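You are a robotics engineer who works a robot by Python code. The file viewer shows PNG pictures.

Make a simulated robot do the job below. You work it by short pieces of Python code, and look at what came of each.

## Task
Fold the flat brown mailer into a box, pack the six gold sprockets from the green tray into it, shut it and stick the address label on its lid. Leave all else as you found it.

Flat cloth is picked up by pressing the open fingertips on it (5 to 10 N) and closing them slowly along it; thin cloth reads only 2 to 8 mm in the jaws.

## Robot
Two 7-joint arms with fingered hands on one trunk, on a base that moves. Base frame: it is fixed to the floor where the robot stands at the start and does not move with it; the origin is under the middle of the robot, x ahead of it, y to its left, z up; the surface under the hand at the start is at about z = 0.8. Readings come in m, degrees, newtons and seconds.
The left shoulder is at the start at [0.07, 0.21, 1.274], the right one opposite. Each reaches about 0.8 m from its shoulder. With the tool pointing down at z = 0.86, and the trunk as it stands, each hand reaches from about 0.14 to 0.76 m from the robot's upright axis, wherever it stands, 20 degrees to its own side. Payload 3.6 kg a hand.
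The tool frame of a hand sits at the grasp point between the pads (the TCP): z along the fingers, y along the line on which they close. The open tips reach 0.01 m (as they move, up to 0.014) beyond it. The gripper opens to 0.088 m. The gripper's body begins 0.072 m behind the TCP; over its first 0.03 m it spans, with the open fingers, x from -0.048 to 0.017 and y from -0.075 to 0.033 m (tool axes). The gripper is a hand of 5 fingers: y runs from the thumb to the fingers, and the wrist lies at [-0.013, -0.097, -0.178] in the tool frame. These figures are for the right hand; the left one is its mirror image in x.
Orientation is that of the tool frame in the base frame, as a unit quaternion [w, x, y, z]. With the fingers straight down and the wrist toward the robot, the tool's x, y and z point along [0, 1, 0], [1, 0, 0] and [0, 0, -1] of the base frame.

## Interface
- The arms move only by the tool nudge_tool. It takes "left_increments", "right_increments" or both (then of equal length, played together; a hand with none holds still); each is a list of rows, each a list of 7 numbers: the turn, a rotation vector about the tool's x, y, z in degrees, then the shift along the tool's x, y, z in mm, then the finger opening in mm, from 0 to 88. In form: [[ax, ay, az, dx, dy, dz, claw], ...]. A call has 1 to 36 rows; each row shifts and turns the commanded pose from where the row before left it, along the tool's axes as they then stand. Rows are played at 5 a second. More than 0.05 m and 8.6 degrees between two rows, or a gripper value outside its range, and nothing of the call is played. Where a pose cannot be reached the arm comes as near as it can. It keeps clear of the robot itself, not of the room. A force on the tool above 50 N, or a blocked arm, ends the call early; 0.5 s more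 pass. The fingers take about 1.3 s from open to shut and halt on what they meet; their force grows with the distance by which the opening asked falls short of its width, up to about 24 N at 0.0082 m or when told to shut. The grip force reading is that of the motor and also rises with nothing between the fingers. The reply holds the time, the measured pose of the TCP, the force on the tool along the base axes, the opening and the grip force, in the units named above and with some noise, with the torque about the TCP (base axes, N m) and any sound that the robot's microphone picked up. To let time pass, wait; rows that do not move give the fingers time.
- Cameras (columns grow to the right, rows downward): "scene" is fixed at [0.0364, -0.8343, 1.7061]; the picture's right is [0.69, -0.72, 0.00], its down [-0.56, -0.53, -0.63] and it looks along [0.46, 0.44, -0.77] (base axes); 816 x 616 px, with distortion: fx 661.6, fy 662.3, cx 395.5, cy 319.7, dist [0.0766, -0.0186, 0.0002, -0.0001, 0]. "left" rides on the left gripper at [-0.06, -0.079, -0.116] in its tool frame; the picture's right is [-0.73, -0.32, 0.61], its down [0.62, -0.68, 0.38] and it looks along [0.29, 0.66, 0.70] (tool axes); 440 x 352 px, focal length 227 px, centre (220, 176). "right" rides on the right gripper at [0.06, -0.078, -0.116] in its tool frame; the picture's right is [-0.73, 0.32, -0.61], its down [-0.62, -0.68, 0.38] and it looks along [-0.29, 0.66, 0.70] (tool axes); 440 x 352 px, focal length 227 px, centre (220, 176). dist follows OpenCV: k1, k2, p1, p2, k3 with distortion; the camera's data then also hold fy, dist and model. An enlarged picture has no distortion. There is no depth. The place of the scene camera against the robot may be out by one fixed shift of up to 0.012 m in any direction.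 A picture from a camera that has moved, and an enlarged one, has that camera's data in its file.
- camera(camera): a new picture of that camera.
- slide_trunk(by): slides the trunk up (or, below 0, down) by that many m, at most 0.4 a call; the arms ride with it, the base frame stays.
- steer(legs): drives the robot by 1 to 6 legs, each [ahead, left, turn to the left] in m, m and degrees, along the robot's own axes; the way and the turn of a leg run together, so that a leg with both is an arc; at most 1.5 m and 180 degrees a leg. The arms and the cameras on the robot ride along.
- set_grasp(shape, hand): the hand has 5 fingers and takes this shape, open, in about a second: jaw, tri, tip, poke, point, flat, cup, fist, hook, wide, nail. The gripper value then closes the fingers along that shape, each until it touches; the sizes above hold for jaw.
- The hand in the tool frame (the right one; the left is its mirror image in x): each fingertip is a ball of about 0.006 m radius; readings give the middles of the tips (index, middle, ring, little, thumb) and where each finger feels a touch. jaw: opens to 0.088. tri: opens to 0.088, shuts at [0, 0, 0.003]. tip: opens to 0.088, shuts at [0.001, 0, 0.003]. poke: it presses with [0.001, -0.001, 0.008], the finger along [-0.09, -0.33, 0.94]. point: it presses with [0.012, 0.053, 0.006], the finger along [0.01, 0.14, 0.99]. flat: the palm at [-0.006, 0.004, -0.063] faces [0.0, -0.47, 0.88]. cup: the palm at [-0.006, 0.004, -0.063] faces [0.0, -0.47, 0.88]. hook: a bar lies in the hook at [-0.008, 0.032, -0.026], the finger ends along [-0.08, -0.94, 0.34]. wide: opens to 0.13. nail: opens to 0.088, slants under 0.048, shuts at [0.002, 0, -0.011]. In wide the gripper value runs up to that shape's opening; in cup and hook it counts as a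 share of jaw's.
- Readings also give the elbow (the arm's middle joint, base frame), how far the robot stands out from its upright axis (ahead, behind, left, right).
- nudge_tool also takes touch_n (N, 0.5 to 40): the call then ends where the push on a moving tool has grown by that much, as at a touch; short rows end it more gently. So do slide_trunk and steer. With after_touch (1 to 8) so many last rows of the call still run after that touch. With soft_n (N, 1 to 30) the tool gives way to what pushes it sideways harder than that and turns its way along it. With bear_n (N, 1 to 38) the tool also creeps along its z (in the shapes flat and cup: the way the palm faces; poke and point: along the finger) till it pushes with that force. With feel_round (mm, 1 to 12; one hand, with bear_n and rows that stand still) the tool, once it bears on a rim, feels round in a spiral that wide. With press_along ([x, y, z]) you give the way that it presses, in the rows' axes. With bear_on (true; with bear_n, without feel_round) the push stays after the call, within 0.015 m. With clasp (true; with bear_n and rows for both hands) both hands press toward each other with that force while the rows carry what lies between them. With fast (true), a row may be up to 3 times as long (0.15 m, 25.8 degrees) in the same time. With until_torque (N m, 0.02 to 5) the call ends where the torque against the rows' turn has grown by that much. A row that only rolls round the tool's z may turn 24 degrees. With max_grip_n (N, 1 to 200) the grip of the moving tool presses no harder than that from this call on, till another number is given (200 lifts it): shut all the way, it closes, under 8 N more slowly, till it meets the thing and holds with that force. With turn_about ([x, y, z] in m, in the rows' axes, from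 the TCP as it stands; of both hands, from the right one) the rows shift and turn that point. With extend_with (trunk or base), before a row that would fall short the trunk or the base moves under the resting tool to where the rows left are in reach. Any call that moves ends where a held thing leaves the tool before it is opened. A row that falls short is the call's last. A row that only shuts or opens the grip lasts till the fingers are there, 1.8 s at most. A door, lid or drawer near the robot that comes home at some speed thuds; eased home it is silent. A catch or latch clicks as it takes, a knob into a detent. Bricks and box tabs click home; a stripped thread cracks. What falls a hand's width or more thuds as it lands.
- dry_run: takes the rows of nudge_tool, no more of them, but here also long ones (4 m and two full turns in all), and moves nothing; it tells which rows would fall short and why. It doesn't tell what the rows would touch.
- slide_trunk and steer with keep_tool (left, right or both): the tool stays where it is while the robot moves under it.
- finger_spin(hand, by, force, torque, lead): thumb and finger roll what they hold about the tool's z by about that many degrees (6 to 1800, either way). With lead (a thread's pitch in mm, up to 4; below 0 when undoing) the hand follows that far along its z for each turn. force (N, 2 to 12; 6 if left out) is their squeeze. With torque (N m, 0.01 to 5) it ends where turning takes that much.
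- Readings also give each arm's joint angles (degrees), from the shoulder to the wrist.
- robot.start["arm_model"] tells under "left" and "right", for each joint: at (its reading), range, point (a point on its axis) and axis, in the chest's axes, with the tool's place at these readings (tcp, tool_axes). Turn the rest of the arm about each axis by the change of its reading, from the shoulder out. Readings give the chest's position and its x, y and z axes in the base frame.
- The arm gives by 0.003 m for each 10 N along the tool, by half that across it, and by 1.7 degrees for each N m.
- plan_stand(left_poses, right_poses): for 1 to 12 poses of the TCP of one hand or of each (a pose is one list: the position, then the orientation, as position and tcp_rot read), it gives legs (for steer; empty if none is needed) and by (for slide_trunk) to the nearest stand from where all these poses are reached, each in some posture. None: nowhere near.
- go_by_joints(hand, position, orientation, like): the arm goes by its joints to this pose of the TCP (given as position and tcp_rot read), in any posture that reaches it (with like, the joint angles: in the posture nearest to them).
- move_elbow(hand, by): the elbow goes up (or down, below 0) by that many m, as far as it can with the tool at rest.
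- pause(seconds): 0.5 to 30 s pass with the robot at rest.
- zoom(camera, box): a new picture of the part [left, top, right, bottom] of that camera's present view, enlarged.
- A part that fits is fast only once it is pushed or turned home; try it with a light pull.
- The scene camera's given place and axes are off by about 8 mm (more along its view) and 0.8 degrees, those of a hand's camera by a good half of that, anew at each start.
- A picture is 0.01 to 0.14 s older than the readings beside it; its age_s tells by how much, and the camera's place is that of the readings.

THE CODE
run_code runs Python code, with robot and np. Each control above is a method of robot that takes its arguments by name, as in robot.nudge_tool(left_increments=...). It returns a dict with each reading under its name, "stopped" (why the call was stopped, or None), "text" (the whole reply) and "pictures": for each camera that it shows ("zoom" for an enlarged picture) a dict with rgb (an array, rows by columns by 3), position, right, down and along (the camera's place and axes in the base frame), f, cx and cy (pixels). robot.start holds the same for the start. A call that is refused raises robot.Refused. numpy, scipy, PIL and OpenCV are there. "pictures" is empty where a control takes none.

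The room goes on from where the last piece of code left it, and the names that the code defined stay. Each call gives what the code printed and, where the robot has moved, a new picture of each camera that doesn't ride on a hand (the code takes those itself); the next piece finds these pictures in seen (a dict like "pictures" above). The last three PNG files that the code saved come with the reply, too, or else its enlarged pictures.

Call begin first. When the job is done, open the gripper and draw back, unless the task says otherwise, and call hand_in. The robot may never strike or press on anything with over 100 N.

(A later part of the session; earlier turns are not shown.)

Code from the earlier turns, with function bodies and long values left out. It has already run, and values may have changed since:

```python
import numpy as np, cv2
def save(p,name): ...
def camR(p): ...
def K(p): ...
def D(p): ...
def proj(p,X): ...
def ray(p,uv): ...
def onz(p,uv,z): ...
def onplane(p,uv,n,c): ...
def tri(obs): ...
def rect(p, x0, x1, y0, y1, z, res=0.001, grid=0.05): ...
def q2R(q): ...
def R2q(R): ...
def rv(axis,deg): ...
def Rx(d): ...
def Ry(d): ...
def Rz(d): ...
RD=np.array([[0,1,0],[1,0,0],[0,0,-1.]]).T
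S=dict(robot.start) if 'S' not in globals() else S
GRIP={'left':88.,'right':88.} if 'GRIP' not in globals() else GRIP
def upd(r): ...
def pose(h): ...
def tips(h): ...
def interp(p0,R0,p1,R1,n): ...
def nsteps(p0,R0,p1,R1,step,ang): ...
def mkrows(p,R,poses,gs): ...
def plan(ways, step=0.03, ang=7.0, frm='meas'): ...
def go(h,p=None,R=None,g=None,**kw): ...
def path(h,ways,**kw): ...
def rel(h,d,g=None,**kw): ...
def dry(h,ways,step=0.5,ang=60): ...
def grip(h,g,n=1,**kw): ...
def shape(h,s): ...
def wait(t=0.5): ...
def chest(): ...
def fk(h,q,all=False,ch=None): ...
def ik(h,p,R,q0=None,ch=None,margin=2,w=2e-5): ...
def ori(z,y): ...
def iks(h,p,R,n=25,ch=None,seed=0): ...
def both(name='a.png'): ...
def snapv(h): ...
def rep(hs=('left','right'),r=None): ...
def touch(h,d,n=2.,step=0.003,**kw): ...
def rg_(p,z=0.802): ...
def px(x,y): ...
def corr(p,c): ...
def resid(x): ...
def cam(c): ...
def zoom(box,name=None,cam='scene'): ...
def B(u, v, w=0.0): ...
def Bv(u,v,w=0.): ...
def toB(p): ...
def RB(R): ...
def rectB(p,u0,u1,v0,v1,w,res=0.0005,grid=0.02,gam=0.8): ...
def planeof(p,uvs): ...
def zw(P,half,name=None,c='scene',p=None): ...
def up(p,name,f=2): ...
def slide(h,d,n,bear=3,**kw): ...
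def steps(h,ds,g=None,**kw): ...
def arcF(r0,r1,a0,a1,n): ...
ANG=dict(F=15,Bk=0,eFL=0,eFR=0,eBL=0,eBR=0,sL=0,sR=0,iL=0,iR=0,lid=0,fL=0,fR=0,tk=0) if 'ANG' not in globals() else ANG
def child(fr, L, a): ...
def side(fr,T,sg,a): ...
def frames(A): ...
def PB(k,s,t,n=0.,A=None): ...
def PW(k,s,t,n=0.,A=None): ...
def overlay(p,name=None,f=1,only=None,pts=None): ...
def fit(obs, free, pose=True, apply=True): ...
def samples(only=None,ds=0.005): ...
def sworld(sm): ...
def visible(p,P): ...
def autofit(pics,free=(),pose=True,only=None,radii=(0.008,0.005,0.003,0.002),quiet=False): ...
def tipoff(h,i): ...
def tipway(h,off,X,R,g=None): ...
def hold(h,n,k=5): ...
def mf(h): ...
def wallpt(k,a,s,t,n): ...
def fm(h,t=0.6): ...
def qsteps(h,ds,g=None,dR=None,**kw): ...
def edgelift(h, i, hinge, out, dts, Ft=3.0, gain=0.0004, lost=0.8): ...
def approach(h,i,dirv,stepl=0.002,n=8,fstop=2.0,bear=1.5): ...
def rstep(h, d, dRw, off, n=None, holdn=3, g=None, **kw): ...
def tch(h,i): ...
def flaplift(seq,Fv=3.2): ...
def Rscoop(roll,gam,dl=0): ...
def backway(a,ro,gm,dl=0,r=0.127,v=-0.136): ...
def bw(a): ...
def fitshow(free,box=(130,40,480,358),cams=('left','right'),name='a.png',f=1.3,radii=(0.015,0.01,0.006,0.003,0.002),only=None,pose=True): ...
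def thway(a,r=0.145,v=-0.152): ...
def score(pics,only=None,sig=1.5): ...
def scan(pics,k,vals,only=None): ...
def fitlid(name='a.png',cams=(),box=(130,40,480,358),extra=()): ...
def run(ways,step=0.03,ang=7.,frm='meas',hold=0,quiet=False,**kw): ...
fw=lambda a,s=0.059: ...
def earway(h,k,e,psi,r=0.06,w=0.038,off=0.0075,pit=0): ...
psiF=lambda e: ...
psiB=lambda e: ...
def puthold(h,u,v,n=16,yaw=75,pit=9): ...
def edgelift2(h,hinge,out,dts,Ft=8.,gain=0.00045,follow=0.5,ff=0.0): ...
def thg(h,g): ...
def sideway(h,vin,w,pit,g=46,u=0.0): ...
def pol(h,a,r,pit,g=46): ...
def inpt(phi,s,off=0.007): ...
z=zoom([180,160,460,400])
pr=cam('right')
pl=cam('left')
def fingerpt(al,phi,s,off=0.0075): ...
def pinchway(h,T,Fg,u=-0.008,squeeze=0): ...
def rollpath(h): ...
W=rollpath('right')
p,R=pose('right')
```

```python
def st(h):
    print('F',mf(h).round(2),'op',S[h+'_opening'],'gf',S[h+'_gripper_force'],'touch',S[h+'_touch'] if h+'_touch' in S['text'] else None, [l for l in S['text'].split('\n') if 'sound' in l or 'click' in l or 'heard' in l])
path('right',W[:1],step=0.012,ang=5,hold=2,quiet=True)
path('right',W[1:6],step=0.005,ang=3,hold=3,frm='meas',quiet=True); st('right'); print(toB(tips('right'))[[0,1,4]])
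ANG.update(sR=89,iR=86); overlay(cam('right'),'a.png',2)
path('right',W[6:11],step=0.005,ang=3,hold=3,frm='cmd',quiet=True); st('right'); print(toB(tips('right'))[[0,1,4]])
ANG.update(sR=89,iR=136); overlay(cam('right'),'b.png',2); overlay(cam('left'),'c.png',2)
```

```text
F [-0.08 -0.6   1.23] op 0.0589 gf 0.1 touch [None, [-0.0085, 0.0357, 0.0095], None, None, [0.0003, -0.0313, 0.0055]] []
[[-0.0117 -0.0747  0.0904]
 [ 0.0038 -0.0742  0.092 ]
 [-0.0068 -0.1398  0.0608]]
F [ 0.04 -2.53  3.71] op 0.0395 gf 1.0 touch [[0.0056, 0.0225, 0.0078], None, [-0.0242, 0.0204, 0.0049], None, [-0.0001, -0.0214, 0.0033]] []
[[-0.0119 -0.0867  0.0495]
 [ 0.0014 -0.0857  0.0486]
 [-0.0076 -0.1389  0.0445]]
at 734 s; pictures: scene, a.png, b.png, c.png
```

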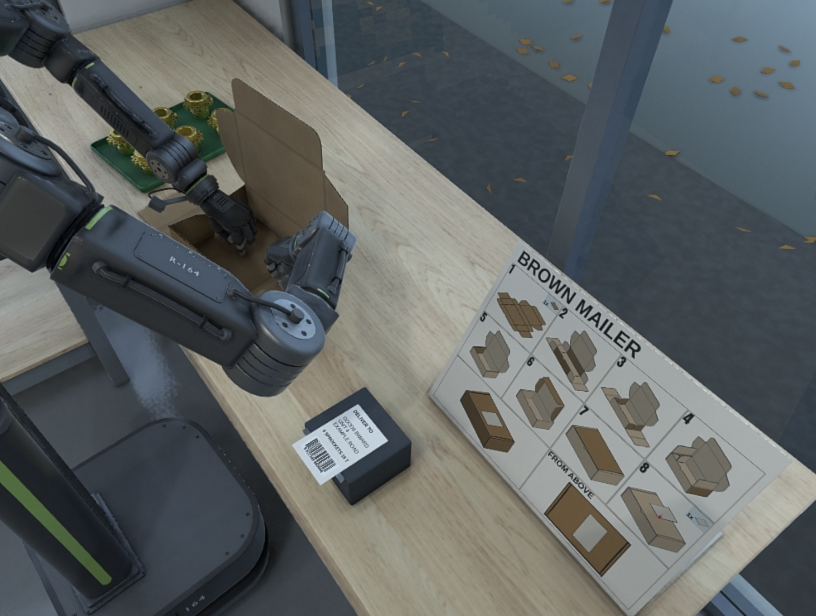

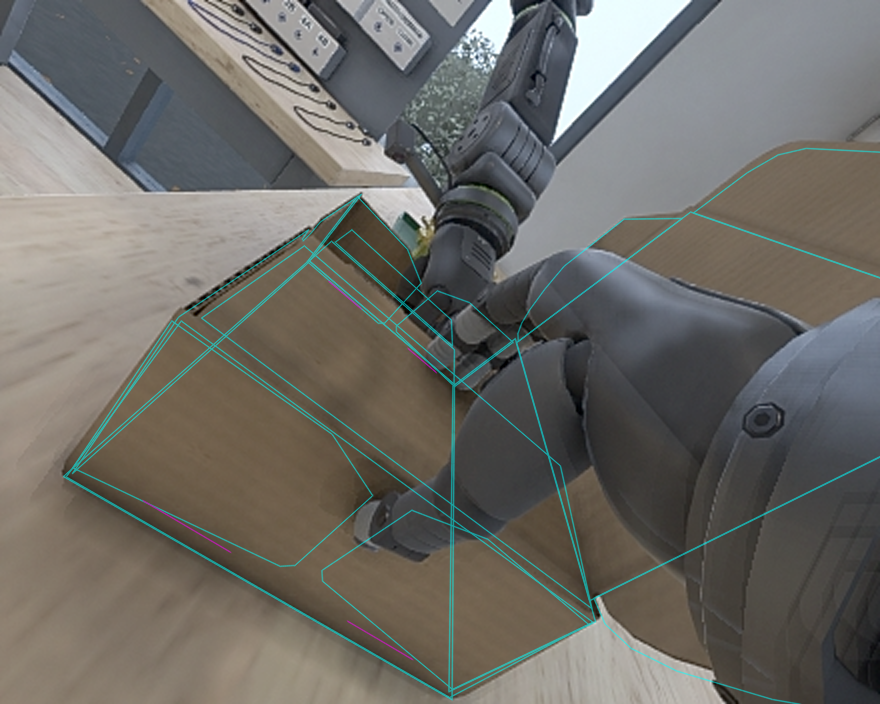

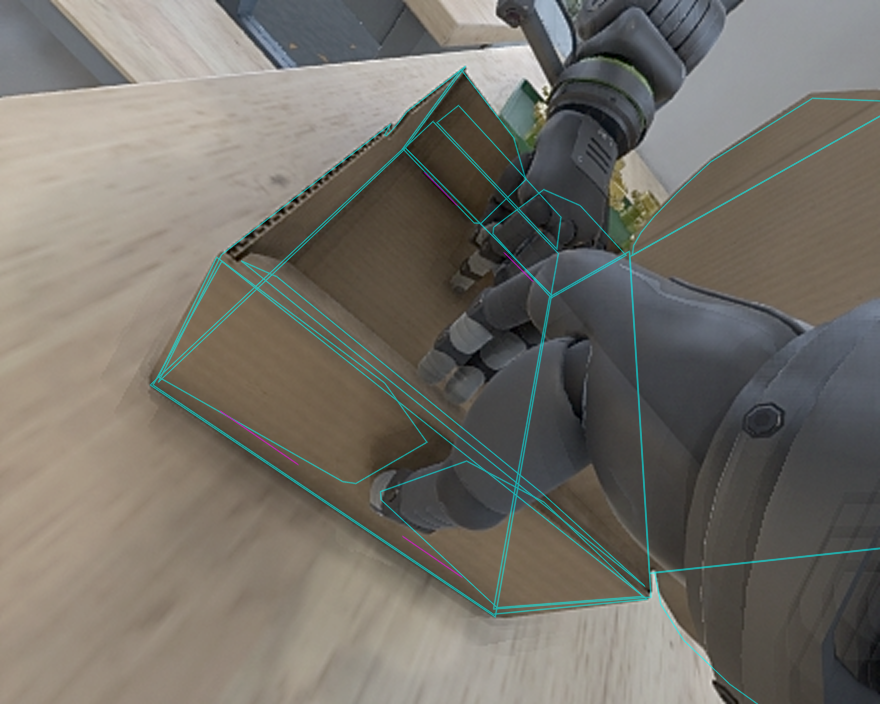

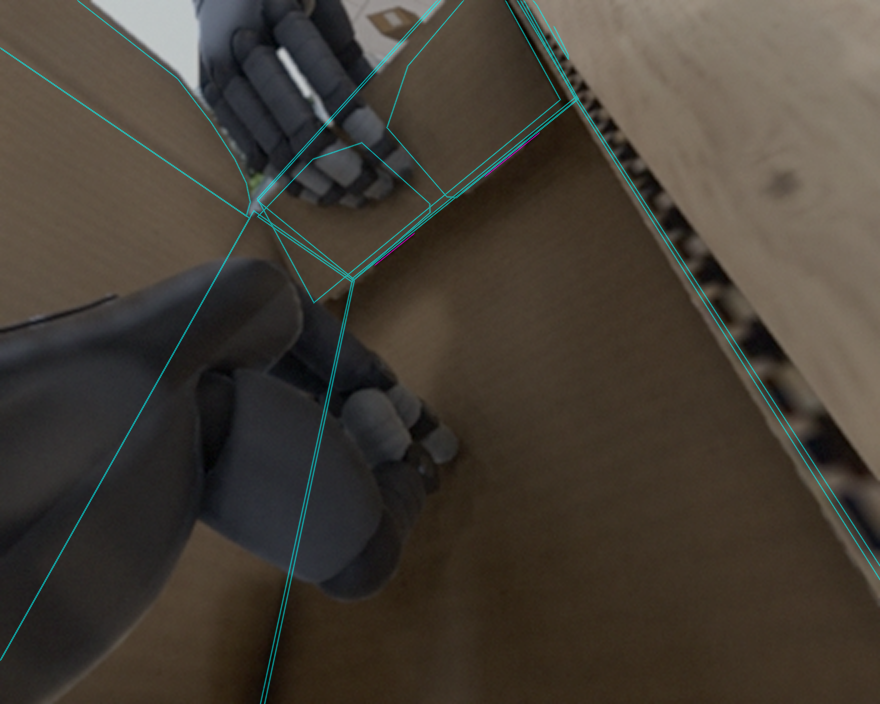

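```python
path('right',W[11:],step=0.004,ang=3,hold=3,frm='cmd',quiet=True); st('right'); print(toB(tips('right'))[[0,1,4]]); print(S['text'][-400:])
ANG.update(sR=90,iR=172,Bk=88); up(zw(B(0,-0.125,0.02),90,c='left'),'a.png')
Wf=pinchway('right',(-0.0068,0.031),(0.0125,0.031),squeeze=3)
path('right',[Wf],step=0.001,hold=5,frm='cmd',quiet=True); st('right'); print(toB(tips('right'))[[0,1,4]]); print(S['text'][-400:])
up(zw(B(0,-0.125,0.02),90,c='left'),'b.png'); up(cam('right'),'c.png')
```

```text
F [-1.73 -1.94 16.86] op 0.0246 gf 24.1 touch [[0.0048, 0.0126, 0.0028], [-0.0114, 0.0134, 0.0055], [-0.023, 0.0126, 0.0012], None, [0.0005, -0.009, 0.0002]] []
[[-0.0099 -0.1085  0.0373]
 [ 0.0035 -0.1078  0.0378]
 [-0.0047 -0.1374  0.0403]]
1, -74.6, 93.7, 84.7, -50.7, -59.4]
right_elbow: [0.2907, -0.4293, 1.1273]
right joints allow a turn about the tool's z of: [130.0, -150.0]
trunk travel left (down, up): [-0.837, 0.103]
robot x, y, heading: [0.1105, -0.0038, -7.3]
stands out: [0.48, 0.267, 0.457, 0.476]
chest position: [0.1092, 0.0004, 1.2991]
chest axes: [[0.9924, -0.123, 0.0004], [0.123, 0.9924, -0.0004], [-0.0004, 0.0004, 1.0]]
F [-0.76  2.71 15.32] op 0.023 gf 23.8 touch [[0.0053, 0.0131, 0.003], [-0.0089, 0.0132, 0.0053], [-0.0223, 0.0113, 0.0003], None, [-0.0004, -0.0079, 0.0]] []
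[[-0.0113 -0.1097  0.0402]
 [ 0.0029 -0.1089  0.0396]
 [-0.0065 -0.1365  0.0406]]
-73.3, 92.6, 88.8, -50.3, -64.0]
right_elbow: [0.2851, -0.4301, 1.1258]
right joints allow a turn about the tool's z of: [130.0, -150.0]
trunk travel left (down, up): [-0.837, 0.103]
robot x, y, heading: [0.1105, -0.0038, -7.3]
stands out: [0.481, 0.267, 0.457, 0.479]
chest position: [0.1096, 0.0009, 1.2991]
chest axes: [[0.9924, -0.1229, 0.0002], [0.1229, 0.9924, -0.0008], [-0.0001, 0.0008, 1.0]]
at 739 s; pictures: scene, a.png, b.png, c.png
```

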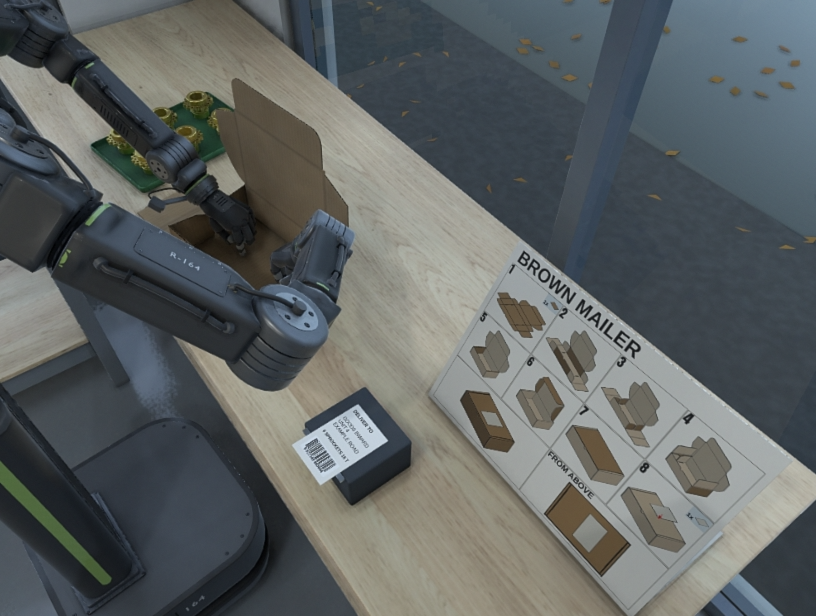

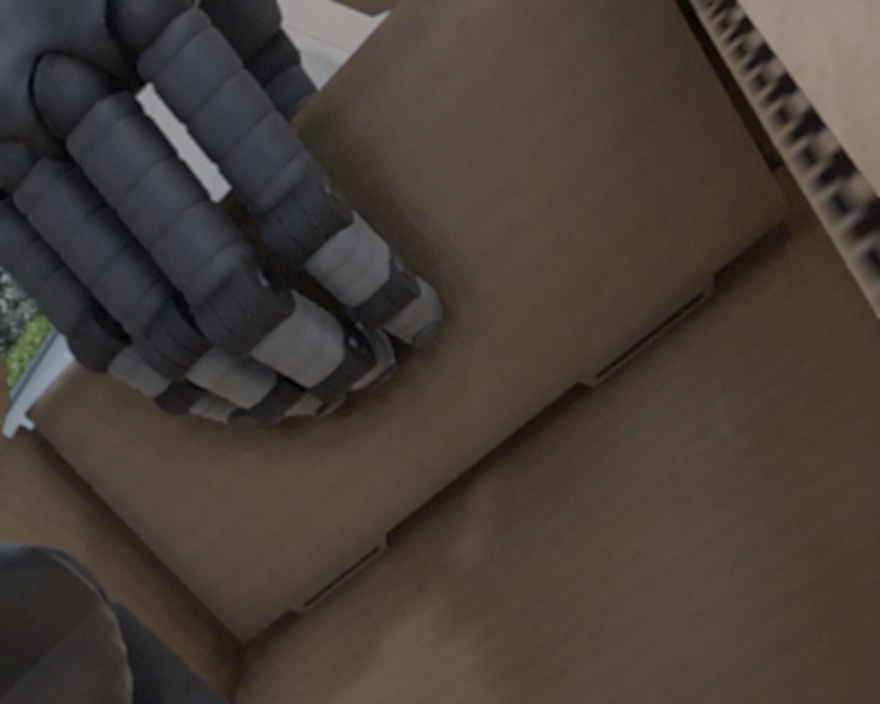

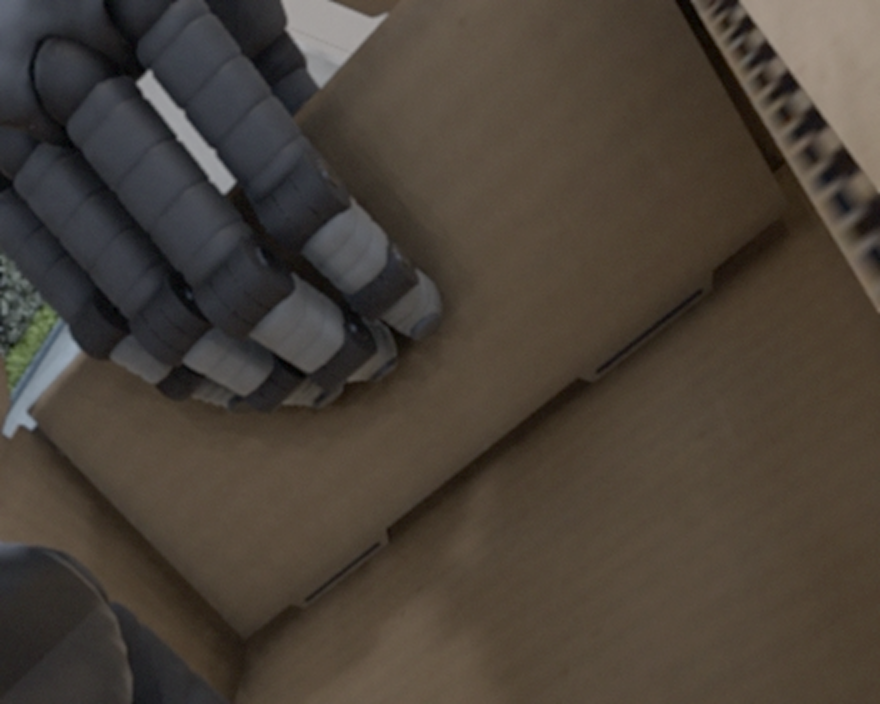

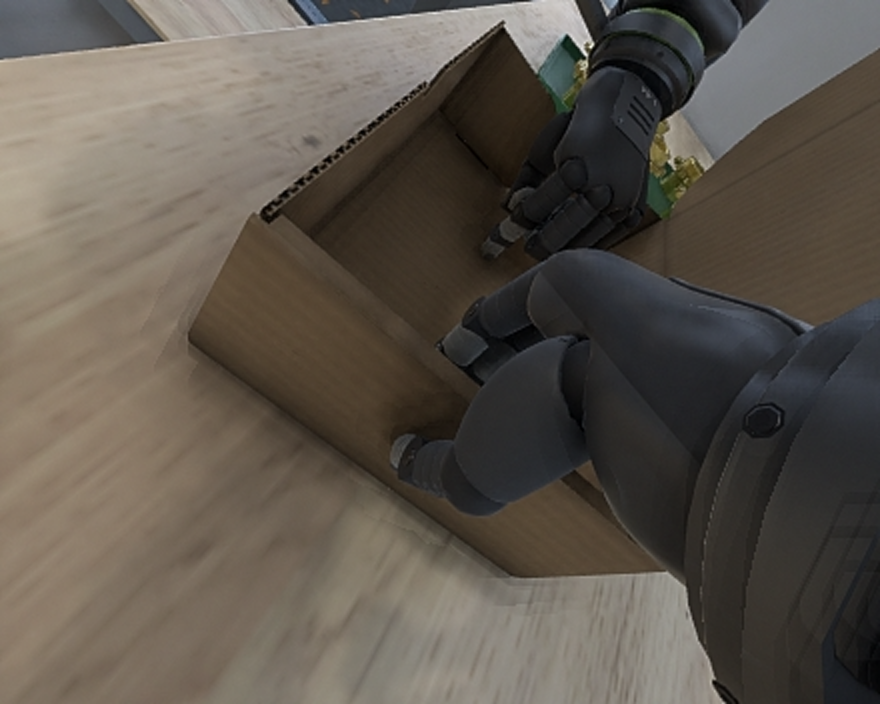

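```python
import inspect
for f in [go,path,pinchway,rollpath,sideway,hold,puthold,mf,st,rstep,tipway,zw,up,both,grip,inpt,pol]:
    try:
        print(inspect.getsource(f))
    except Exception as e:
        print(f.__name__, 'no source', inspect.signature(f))
print(st('right')); print(st('left'))
up(zw(B(0,-0.125,0.02),90,c='left'),'a.png')
```

```text
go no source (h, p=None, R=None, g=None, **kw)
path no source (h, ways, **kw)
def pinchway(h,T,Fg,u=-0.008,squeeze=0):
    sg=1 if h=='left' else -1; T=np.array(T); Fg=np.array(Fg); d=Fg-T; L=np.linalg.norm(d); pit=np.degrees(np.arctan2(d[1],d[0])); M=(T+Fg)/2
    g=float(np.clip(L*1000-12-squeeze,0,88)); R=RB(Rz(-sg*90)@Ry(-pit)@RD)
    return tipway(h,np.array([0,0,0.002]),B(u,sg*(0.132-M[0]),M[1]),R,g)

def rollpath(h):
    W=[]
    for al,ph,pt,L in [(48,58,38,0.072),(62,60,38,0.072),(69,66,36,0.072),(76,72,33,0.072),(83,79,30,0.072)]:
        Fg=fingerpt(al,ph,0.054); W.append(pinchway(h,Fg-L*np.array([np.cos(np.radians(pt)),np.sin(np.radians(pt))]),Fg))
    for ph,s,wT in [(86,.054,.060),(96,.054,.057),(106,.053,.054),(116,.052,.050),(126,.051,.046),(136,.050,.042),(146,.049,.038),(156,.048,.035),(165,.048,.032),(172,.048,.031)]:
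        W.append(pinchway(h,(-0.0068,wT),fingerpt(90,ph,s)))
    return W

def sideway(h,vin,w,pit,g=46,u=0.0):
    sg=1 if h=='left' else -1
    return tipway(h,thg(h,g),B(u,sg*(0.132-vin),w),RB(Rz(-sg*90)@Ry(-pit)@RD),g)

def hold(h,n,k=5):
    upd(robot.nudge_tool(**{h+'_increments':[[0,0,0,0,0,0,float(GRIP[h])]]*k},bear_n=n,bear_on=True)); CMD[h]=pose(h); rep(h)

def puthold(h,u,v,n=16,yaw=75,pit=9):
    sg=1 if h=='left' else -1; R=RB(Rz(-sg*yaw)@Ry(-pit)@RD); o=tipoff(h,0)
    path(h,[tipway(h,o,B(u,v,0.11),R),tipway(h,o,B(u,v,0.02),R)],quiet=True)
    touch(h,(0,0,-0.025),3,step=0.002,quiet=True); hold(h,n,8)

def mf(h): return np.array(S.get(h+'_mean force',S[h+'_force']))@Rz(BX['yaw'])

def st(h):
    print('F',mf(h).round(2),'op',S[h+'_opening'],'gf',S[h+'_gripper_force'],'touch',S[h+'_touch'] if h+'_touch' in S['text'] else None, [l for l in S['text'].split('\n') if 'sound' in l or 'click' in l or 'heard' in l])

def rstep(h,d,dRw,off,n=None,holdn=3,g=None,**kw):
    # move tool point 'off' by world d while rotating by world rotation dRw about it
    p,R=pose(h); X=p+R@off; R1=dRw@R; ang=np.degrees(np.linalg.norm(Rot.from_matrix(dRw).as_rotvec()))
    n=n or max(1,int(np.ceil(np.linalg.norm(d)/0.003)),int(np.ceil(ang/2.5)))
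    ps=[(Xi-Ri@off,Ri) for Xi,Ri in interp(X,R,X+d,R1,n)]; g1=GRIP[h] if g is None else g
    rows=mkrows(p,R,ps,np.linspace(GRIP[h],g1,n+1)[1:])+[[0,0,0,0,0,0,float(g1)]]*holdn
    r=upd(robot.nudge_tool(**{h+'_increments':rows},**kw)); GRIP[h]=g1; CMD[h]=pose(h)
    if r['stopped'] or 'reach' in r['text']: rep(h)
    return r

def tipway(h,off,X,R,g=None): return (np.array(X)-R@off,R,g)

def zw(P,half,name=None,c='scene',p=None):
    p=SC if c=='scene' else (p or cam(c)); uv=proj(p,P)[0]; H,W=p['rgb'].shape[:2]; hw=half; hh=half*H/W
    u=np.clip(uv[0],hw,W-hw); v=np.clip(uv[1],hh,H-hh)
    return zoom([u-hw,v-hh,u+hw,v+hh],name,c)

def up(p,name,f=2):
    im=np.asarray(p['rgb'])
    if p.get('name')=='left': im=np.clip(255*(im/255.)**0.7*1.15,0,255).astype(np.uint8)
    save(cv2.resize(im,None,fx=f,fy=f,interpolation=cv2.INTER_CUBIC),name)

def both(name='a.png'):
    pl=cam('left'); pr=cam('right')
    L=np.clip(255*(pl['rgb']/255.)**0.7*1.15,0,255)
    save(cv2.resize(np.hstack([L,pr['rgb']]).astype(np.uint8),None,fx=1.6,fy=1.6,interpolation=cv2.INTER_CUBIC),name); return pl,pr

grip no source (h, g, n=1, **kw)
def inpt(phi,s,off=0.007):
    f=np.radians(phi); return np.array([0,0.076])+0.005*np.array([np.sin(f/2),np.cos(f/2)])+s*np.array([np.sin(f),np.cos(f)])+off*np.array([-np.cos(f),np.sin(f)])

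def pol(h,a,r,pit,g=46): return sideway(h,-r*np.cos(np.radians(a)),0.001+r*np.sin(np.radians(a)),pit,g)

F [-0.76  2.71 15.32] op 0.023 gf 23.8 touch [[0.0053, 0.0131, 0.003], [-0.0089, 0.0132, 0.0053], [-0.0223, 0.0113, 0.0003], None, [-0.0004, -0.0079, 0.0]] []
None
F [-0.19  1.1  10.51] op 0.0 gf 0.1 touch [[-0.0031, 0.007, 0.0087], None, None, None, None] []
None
at 739 s; pictures: a.png
```

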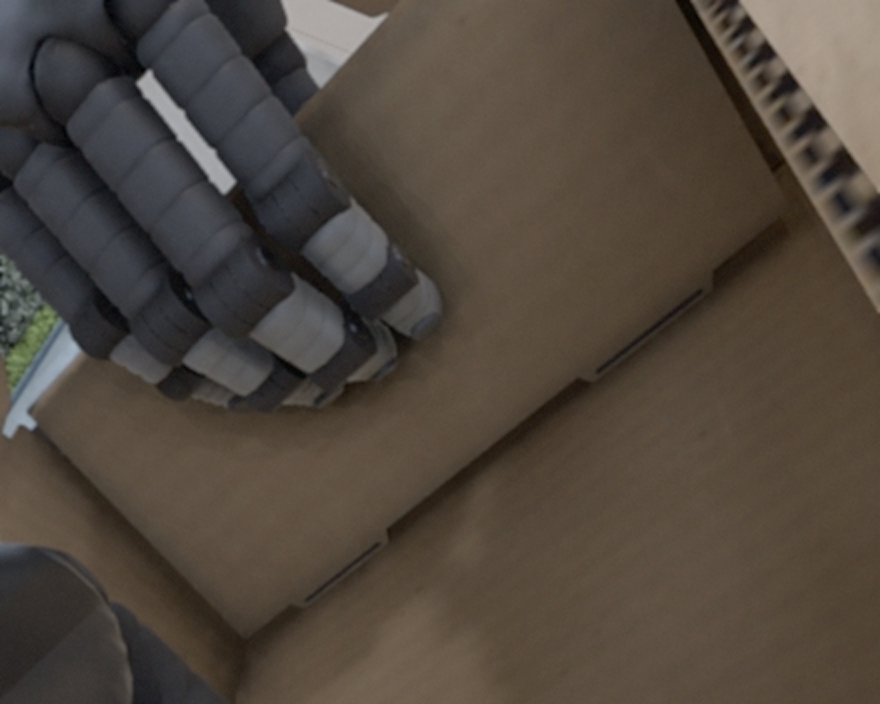

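```python
h='right'
for k in range(4):
    p0,R0=pose(h)
    r=upd(robot.nudge_tool(right_increments=[[0,0,0]+list(R0.T@np.array([0,0,0.002])*1000)+[float(GRIP[h])]]+[[0,0,0,0,0,0,float(GRIP[h])]]*3))
    print(toB(pose(h)[0]).round(4), toB(tips(h)[[0,4]]).round(4)); st(h)
    if mf(h)[2]<1: break
print(r['text'])
up(zw(B(0,-0.125,0.02),90,c='left'),'a.png')
```

```text
[-0.0061 -0.1258  0.0415] [[-0.0112 -0.1097  0.0405]
 [-0.0059 -0.137   0.0408]]
F [-0.33  2.67 13.41] op 0.0226 gf 23.6 touch [[0.0044, 0.0134, 0.0033], [-0.0092, 0.0137, 0.0046], [-0.022, 0.0118, -0.0004], None, [-0.0001, -0.0082, -0.0004]] []
[-0.0064 -0.1267  0.0421] [[-0.0116 -0.1106  0.0411]
 [-0.0063 -0.1379  0.0414]]
F [0.48 3.07 8.12] op 0.0219 gf 24.4 touch [[0.0049, 0.0139, 0.0032], [-0.0085, 0.0136, 0.0061], [-0.0217, 0.012, -0.0004], None, [-0.0004, -0.0076, 0.0005]] []
[-0.0065 -0.127   0.0426] [[-0.0115 -0.11    0.0406]
 [-0.0064 -0.1382  0.0419]]
F [0.84 3.99 3.49] op 0.0215 gf 24.0 touch [[0.0047, 0.0141, 0.0031], [-0.0091, 0.0139, 0.0055], [-0.022, 0.0121, 0.0], None, [-0.0002, -0.0064, 0.0003]] []
[-0.0067 -0.1284  0.0417] [[-0.0125 -0.1124  0.0385]
 [-0.0066 -0.1396  0.041 ]]
F [1.09 3.06 1.44] op 0.0186 gf 24.3 touch [[0.0061, 0.0134, 0.0034], [-0.009, 0.012, 0.0039], [-0.0227, 0.0119, -0.0001], None, [0.0007, -0.0072, 0.0011]] []
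time: 742.3
left_position: [0.5139, -0.0069, 0.8094]
left_tcp_rot: [0.106, 0.989, 0.105, 0.009]
left_force: [-1.6, 0.5, 10.5]
left_mean force: [-1.89, 0.51, 10.83]
left_still pressing with: 11
left_wrist_torque: [-0.08, 0.05, -0.03]
left_opening: 0.0
left_gripper_force: 0.0
left_shape: poke
left_fingertips: [[-0.0017, 0.0029, 0.0029], [0.0083, -0.0028, -0.0393], [0.0206, -0.0064, -0.0456], [0.0313, -0.0074, -0.0521], [-0.0052, -0.0021, -0.0356]]
left_touch: [[-0.0048, 0.0057, 0.0099], -, -, -, -]
left_joint angles: [54.8, 39.2, -108.6, 93.9, 51.5, -5.7, 2.4]
left_elbow: [0.4279, 0.3449, 1.1483]
right_position: [0.4985, -0.1752, 0.8417]
right_tcp_rot: [-0.001, 0.019, 1.0, -0.002]
right_force: [2.0, 4.6, 1.4]
right_mean force: [1.21, 3.01, 1.44]
right_wrist_torque: [0.02, 0.0, 0.02]
right_opening: 0.0186
right_gripper_force: 24.3
right_shape: jaw
right_fingertips: [[0.0058, 0.016, 0.0031], [-0.0087, 0.0178, 0.0027], [-0.0234, 0.0152, -0.0014], [-0.0363, 0.0145, -0.0098], [-0.0001, -0.0112, 0.0007]]
right_touch: [[0.0061, 0.0134, 0.0034], [-0.009, 0.012, 0.0039], [-0.0227, 0.0119, -0.0001], -, [0.0007, -0.0072, 0.0011]]
right_joint angles: [40.2, 45.1, -73.3, 93.4, 88.3, -50.6, -63.1]
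right_elbow: [0.2859, -0.4353, 1.1247]
right joints allow a turn about the tool's z of: [110.0, -150.0]
trunk travel left (down, up): [-0.837, 0.103]
robot x, y, heading: [0.1105, -0.0038, -7.3]
stands out: [0.482, 0.267, 0.457, 0.48]
chest position: [0.1122, -0.0001, 1.2998]
chest axes: [[0.9924, -0.1229, -0.0013], [0.1229, 0.9924, -0.0006], [0.0013, 0.0005, 1.0]]
at 742 s; pictures: scene, a.png
```

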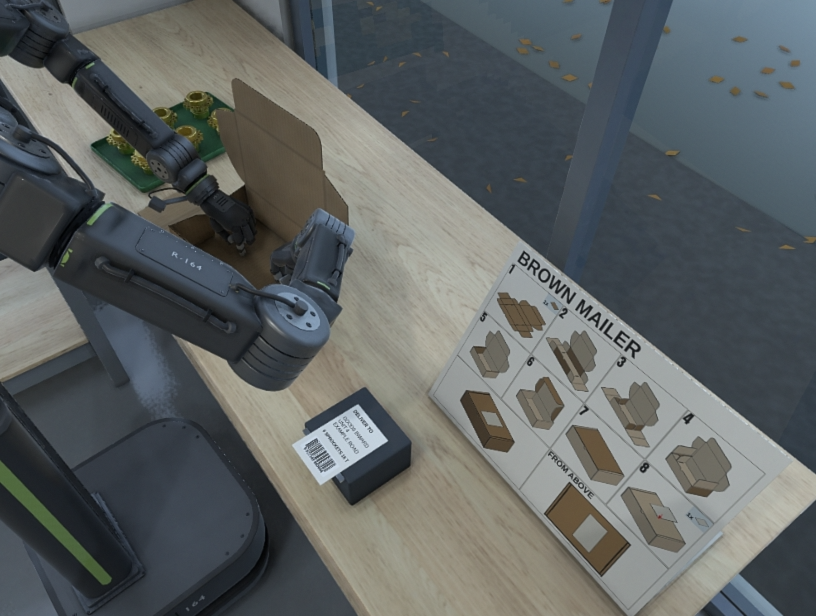

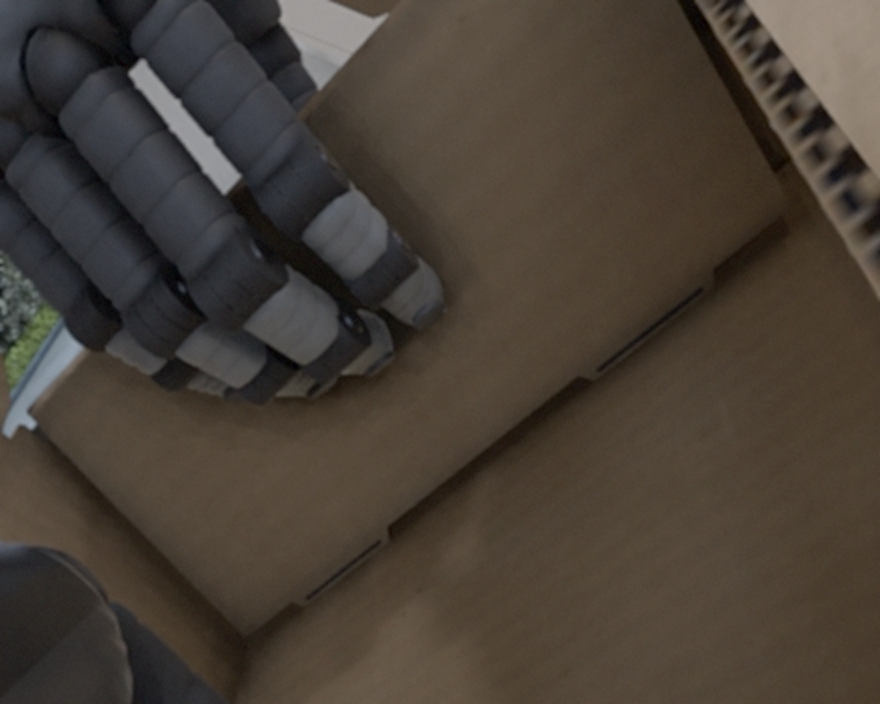

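```python
pl=cam('left')
z=zw(B(0.044,-0.12,0.003),38,c='left',p=pl); up(z,'a.png')
z2=zw(B(-0.044,-0.12,0.003),38,c='left',p=pl); up(z2,'b.png')
for v in [-0.11,-0.115,-0.12,-0.1255,-0.132]:
    print(v, (proj(z,np.array([B(0.028,v,0.002),B(0.06,v,0.002)]))*2).round(0).tolist(), (proj(z2,np.array([B(-0.028,v,0.002),B(-0.06,v,0.002)]))*2).round(0).tolist())
print(toB(np.array(pl['position'])))
pr=cam('right'); up(pr,'c.png')
```

```text
-0.11 [[554.0, 329.0], [338.0, 499.0]] [[317.0, 522.0], [617.0, 286.0]]
-0.115 [[556.0, 302.0], [343.0, 471.0]] [[313.0, 497.0], [608.0, 263.0]]
-0.12 [[558.0, 276.0], [347.0, 444.0]] [[309.0, 473.0], [599.0, 241.0]]
-0.1255 [[560.0, 248.0], [352.0, 416.0]] [[304.0, 447.0], [590.0, 217.0]]
-0.132 [[562.0, 215.0], [357.0, 383.0]] [[299.0, 418.0], [579.0, 190.0]]
[-0.0804  0.1205  0.1031]
at 742 s; pictures: a.png, b.png, c.png
```

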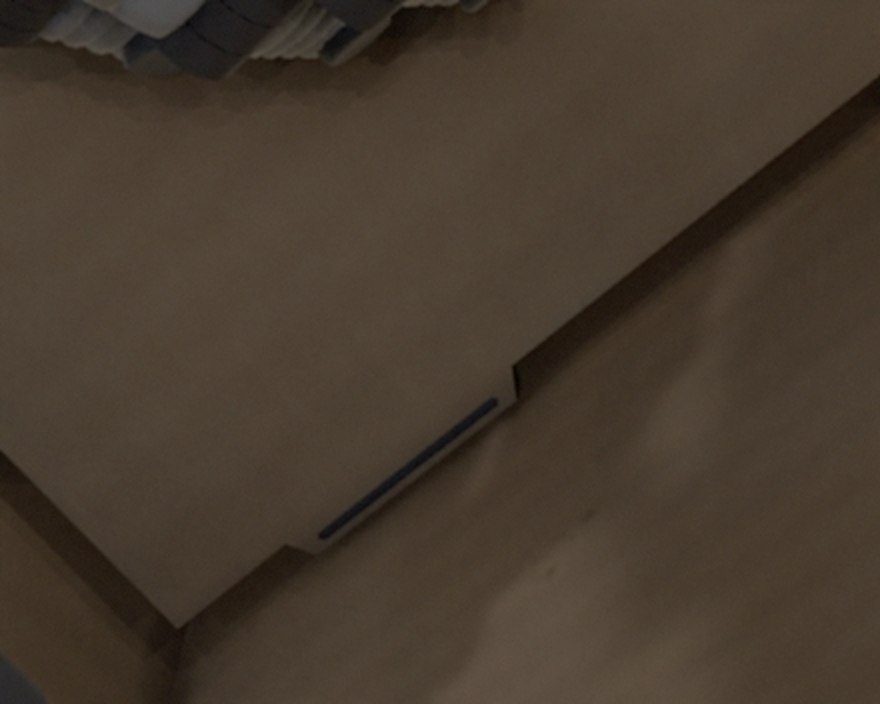

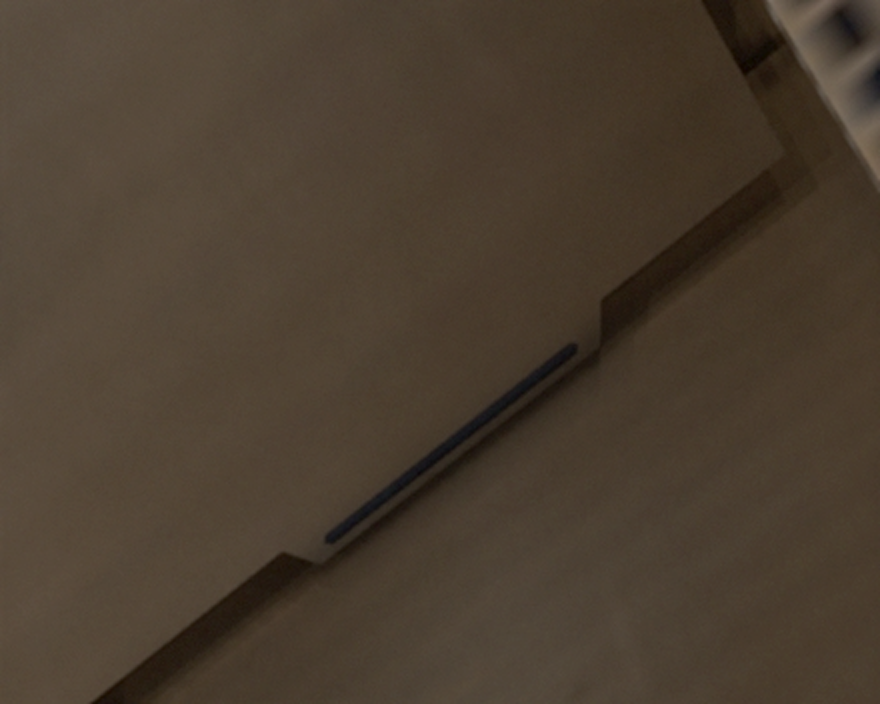

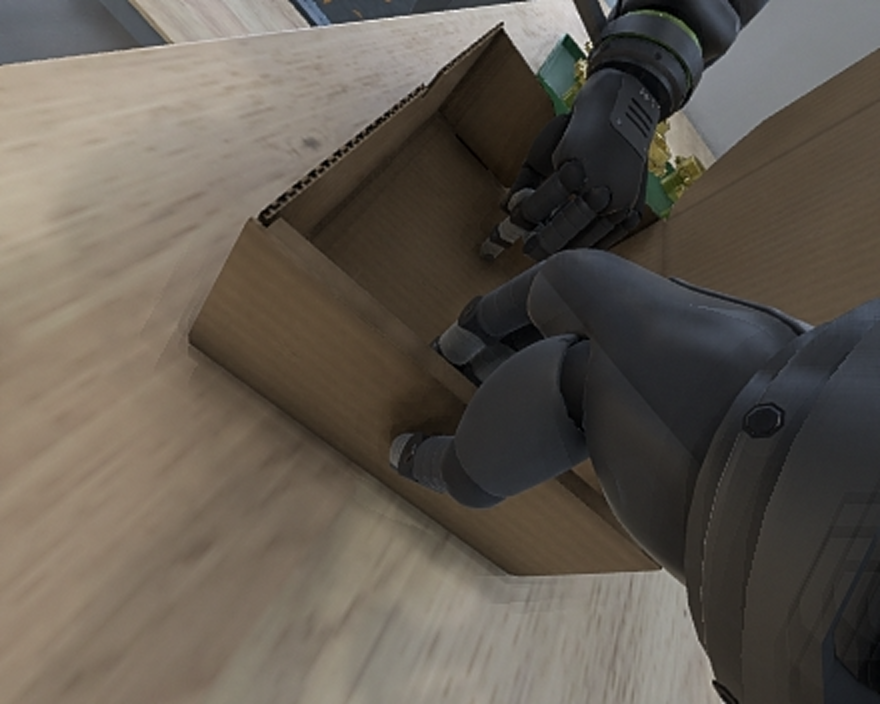

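```python
h='right'
def show(h):
    T=toB(tips(h)); p,R=pose(h)
    tc=[None if t is None else toB(p+R@np.array(t)).round(4).tolist() for t in S[h+'_touch']]
    print('tcp',toB(p).round(4),'F',mf(h).round(1),'op',S[h+'_opening'],'gf',S[h+'_gripper_force'],'\n   tips',T[[0,1,2,4]].round(4).tolist(),'\n   touch',tc, [l for l in S['text'].split('\n') if 'sound' in l or 'click' in l or 'heard' in l or 'stopped' in l])
path(h,[pinchway(h,(-0.0085,0.041),(0.031,0.041))],quiet=True,hold=3); show(h)
path(h,[pinchway(h,(-0.0085,0.030),(0.034,0.030))],quiet=True,hold=3); show(h)
path(h,[pinchway(h,(-0.0085,0.019),(0.037,0.019))],quiet=True,hold=3); show(h)
up(zw(B(0,-0.125,0.02),90,c='left'),'a.png')
```

```text
tcp [-0.0088 -0.1198  0.0442] F [ 1.  -1.7  1.3] op 0.0306 gf 7.0 
   tips [[-0.0142, -0.0986, 0.0411], [-0.0004, -0.0973, 0.0416], [0.014, -0.1008, 0.0448], [-0.0081, -0.1384, 0.0422]] 
   touch [None, None, [0.014, -0.1061, 0.0418], None, [-0.0073, -0.1328, 0.0419]] []
tcp [-0.0074 -0.1189  0.0313] F [0.3 0.2 0.7] op 0.0322 gf 0.0 
   tips [[-0.0124, -0.0973, 0.028], [0.0013, -0.0965, 0.0285], [0.0151, -0.0978, 0.0309], [-0.0079, -0.1402, 0.0288]] 
   touch [[-0.0124, -0.1016, 0.026], [0.0012, -0.1022, 0.0265], None, None, None] []
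tcp [-0.0084 -0.1174  0.0216] F [-0.   0.7  0.5] op 0.0342 gf 0.1 
   tips [[-0.0131, -0.0938, 0.0181], [-0.0, -0.0935, 0.0173], [0.0141, -0.0936, 0.0219], [-0.0085, -0.1408, 0.0199]] 
   touch [[-0.0124, -0.0983, 0.0163], [0.0003, -0.0987, 0.0149], None, None, None] []
at 746 s; pictures: scene, a.png
```

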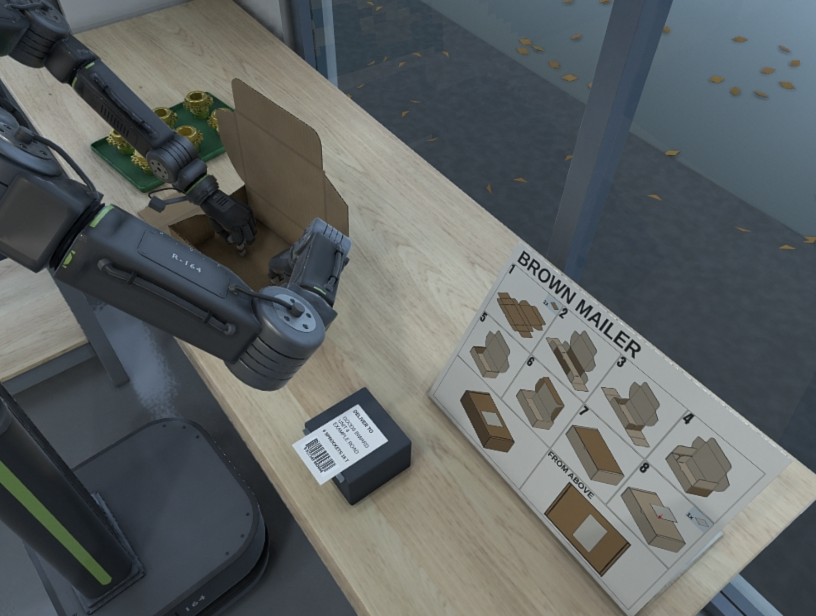

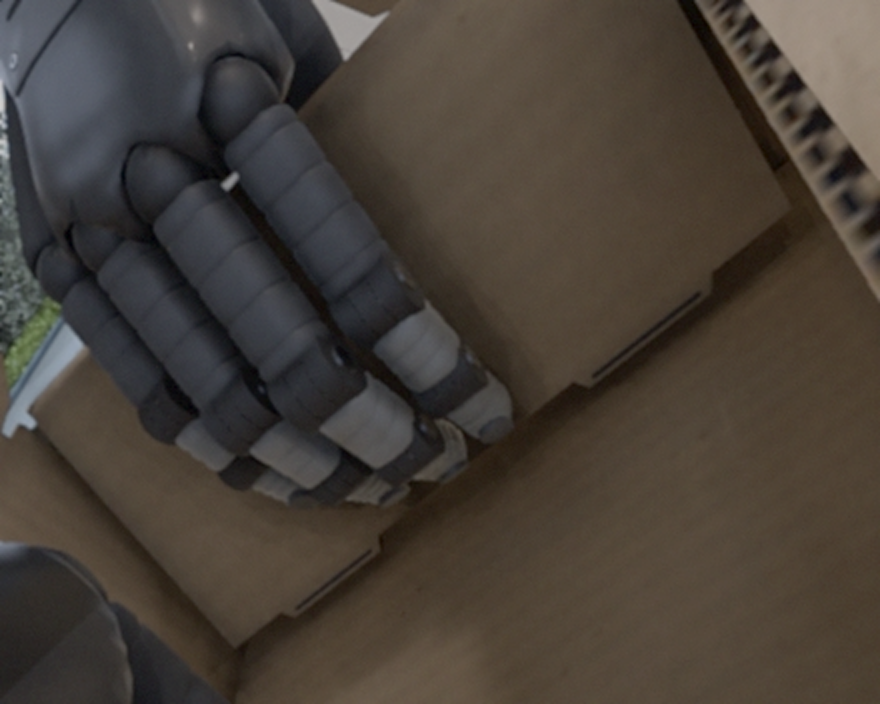

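```python
h='right'
for vin in [0.031,0.026,0.021,0.016]:
    path(h,[pinchway(h,(-0.0075,0.019),(vin,0.019))],quiet=True,hold=3); show(h)
up(zw(B(0,-0.125,0.02),90,c='left'),'a.png')
```

```text
tcp [-0.007  -0.1213  0.0225] F [0.1 0.6 0.8] op 0.0251 gf 1.7 
   tips [[-0.0121, -0.1015, 0.0193], [0.0029, -0.1011, 0.018], [0.0159, -0.1024, 0.0215], [-0.0067, -0.1395, 0.0202]] 
   touch [[-0.0118, -0.1066, 0.0182], [0.003, -0.1072, 0.0169], [0.0157, -0.1067, 0.0206], None, [-0.0078, -0.1336, 0.0207]] []
tcp [-0.0073 -0.1218  0.022 ] F [2.1 2.3 2.1] op 0.0224 gf 6.4 
   tips [[-0.0121, -0.1039, 0.0192], [0.0019, -0.1034, 0.0189], [0.0155, -0.1042, 0.0229], [-0.0077, -0.1381, 0.0191]] 
   touch [[-0.0128, -0.1065, 0.018], [0.0022, -0.1079, 0.0182], [0.0159, -0.1076, 0.0217], [0.0284, -0.1114, 0.0309], [-0.0067, -0.134, 0.0194]] []
tcp [-0.008  -0.1255  0.0195] F [3.  4.  3.6] op 0.021 gf 13.3 
   tips [[-0.0134, -0.1091, 0.017], [0.0011, -0.1099, 0.016], [0.0153, -0.1093, 0.0191], [-0.0081, -0.1377, 0.0184]] 
   touch [[-0.0132, -0.1115, 0.0169], [0.001, -0.1124, 0.0149], [0.016, -0.1133, 0.0189], [0.0278, -0.116, 0.0285], [-0.0074, -0.1347, 0.0189]] []
tcp [-0.0086 -0.1285  0.0194] F [2.6 0.8 0.6] op 0.0158 gf 12.8 
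   tips [[-0.0131, -0.1171, 0.0176], [0.0, -0.1161, 0.017], [0.014, -0.116, 0.0205], [-0.0087, -0.1385, 0.0183]] 
   touch [[-0.0135, -0.1206, 0.0163], [0.0002, -0.1206, 0.0162], [0.0146, -0.1217, 0.0195], None, [-0.0086, -0.1336, 0.0177]] []
at 751 s; pictures: scene, a.png
```

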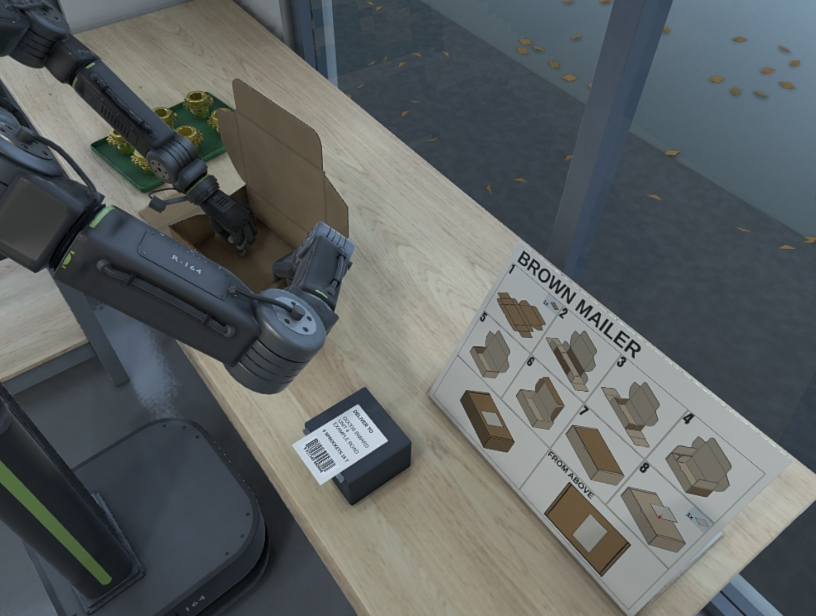

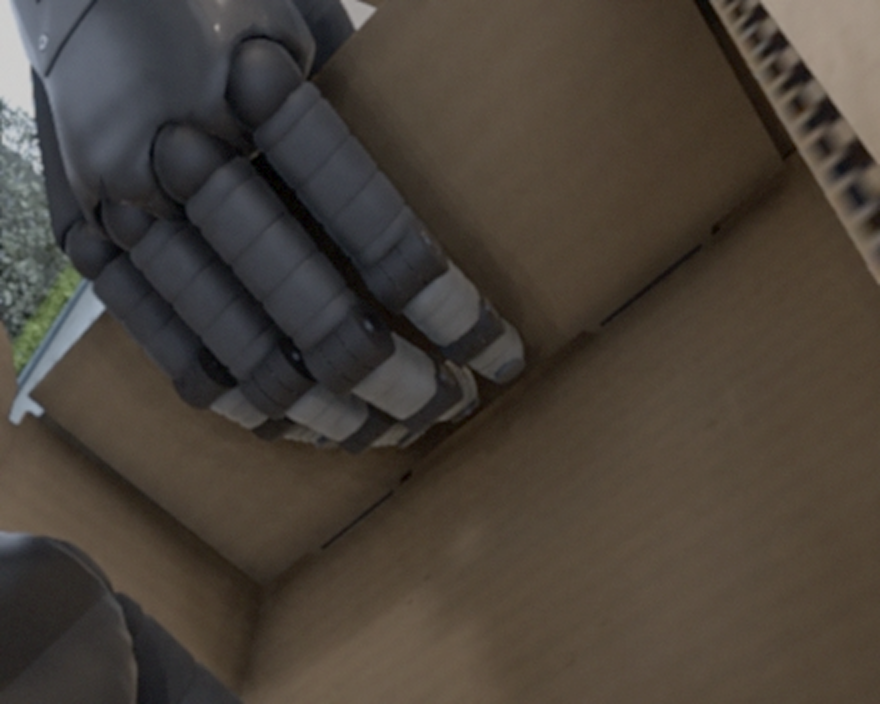

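```python
h='right'
for vin in [0.012,0.008,0.0045]:
    path(h,[pinchway(h,(-0.0075,0.019),(max(vin,0.011),0.019),squeeze=max(0,(0.011-vin)*1000))],quiet=True,hold=3); show(h)
print(S['text'])
up(zw(B(0,-0.125,0.02),90,c='left'),'a.png')
```

```text
tcp [-0.0092 -0.1303  0.0189] F [ 0.3  1.  -0.2] op 0.01 gf 9.5 
   tips [[-0.0142, -0.1192, 0.0162], [0.0001, -0.1192, 0.0153], [0.0141, -0.1191, 0.0186], [-0.0096, -0.1403, 0.0166]] 
   touch [[-0.0137, -0.1233, 0.0161], [-0.0002, -0.1235, 0.016], [0.013, -0.1228, 0.0193], None, [-0.0096, -0.1362, 0.0172]] []
tcp [-0.009  -0.1306  0.0211] F [ 0.1  0.8 -4.2] op 0.006 gf 9.2 
   tips [[-0.0139, -0.1212, 0.0183], [-0.0002, -0.1212, 0.0167], [0.0139, -0.1206, 0.021], [-0.009, -0.1375, 0.0194]] 
   touch [[-0.0145, -0.1254, 0.0183], [0.0007, -0.1253, 0.0164], [0.0136, -0.1257, 0.0205], None, [-0.0093, -0.1344, 0.0186]] []
tcp [-0.0069 -0.1312  0.0216] F [-0.5 -0.5 -3.9] op 0.0054 gf 23.7 
   tips [[-0.011, -0.1235, 0.0181], [0.0005, -0.1232, 0.0188], [0.0163, -0.1213, 0.0208], [-0.0068, -0.1381, 0.0199]] 
   touch [[-0.0113, -0.1257, 0.0183], [0.0007, -0.1257, 0.0183], [0.0166, -0.1264, 0.0208], None, [-0.0072, -0.1349, 0.0194]] []
time: 755.3
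left_position: [0.514, -0.0067, 0.8103]
left_tcp_rot: [0.106, 0.989, 0.104, 0.009]
left_force: [-0.1, 0.6, 12.7]
left_mean force: [-0.66, 1.27, 11.55]
left_still pressing with: 11
left_wrist_torque: [-0.11, 0.02, 0.02]
left_opening: 0.0
left_gripper_force: 0.0
left_shape: poke
left_fingertips: [[-0.0007, 0.0027, 0.0028], [0.0083, -0.0028, -0.0393], [0.0206, -0.0064, -0.0456], [0.0313, -0.0074, -0.0521], [-0.0052, -0.0021, -0.0356]]
left_touch: [[-0.003, 0.0069, 0.0093], -, -, -, -]
left_joint angles: [54.8, 39.2, -108.6, 93.9, 51.5, -5.7, 2.4]
left_elbow: [0.4313, 0.3466, 1.1452]
right_position: [0.4982, -0.178, 0.8216]
right_tcp_rot: [0.002, 0.019, 1.0, 0.001]
right_force: [-1.4, -0.4, -3.2]
right_mean force: [-0.48, -0.46, -3.9]
right_wrist_torque: [0.02, 0.02, 0.11]
right_opening: 0.0054
right_gripper_force: 23.7
right_shape: jaw
right_fingertips: [[0.0041, 0.0077, 0.0035], [-0.0074, 0.008, 0.0028], [-0.0232, 0.0099, 0.0009], [-0.0363, 0.0099, -0.0112], [0.0, -0.0069, 0.0017]]
right_touch: [[0.0044, 0.0055, 0.0033], [-0.0076, 0.0055, 0.0033], [-0.0235, 0.0048, 0.0009], -, [0.0004, -0.0037, 0.0022]]
right_joint angles: [38.0, 43.7, -72.8, 89.8, 88.8, -49.2, -67.0]
right_elbow: [0.2849, -0.4269, 1.118]
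right joints allow a turn about the tool's z of: [140.0, -150.0]
trunk travel left (down, up): [-0.837, 0.103]
robot x, y, heading: [0.1105, -0.0038, -7.3]
stands out: [0.48, 0.267, 0.456, 0.476]
chest position: [0.1126, -0.0018, 1.3005]
chest axes: [[0.9924, -0.123, -0.0016], [0.123, 0.9924, 0.0005], [0.0015, -0.0007, 1.0]]
at 755 s; pictures: scene, a.png
```

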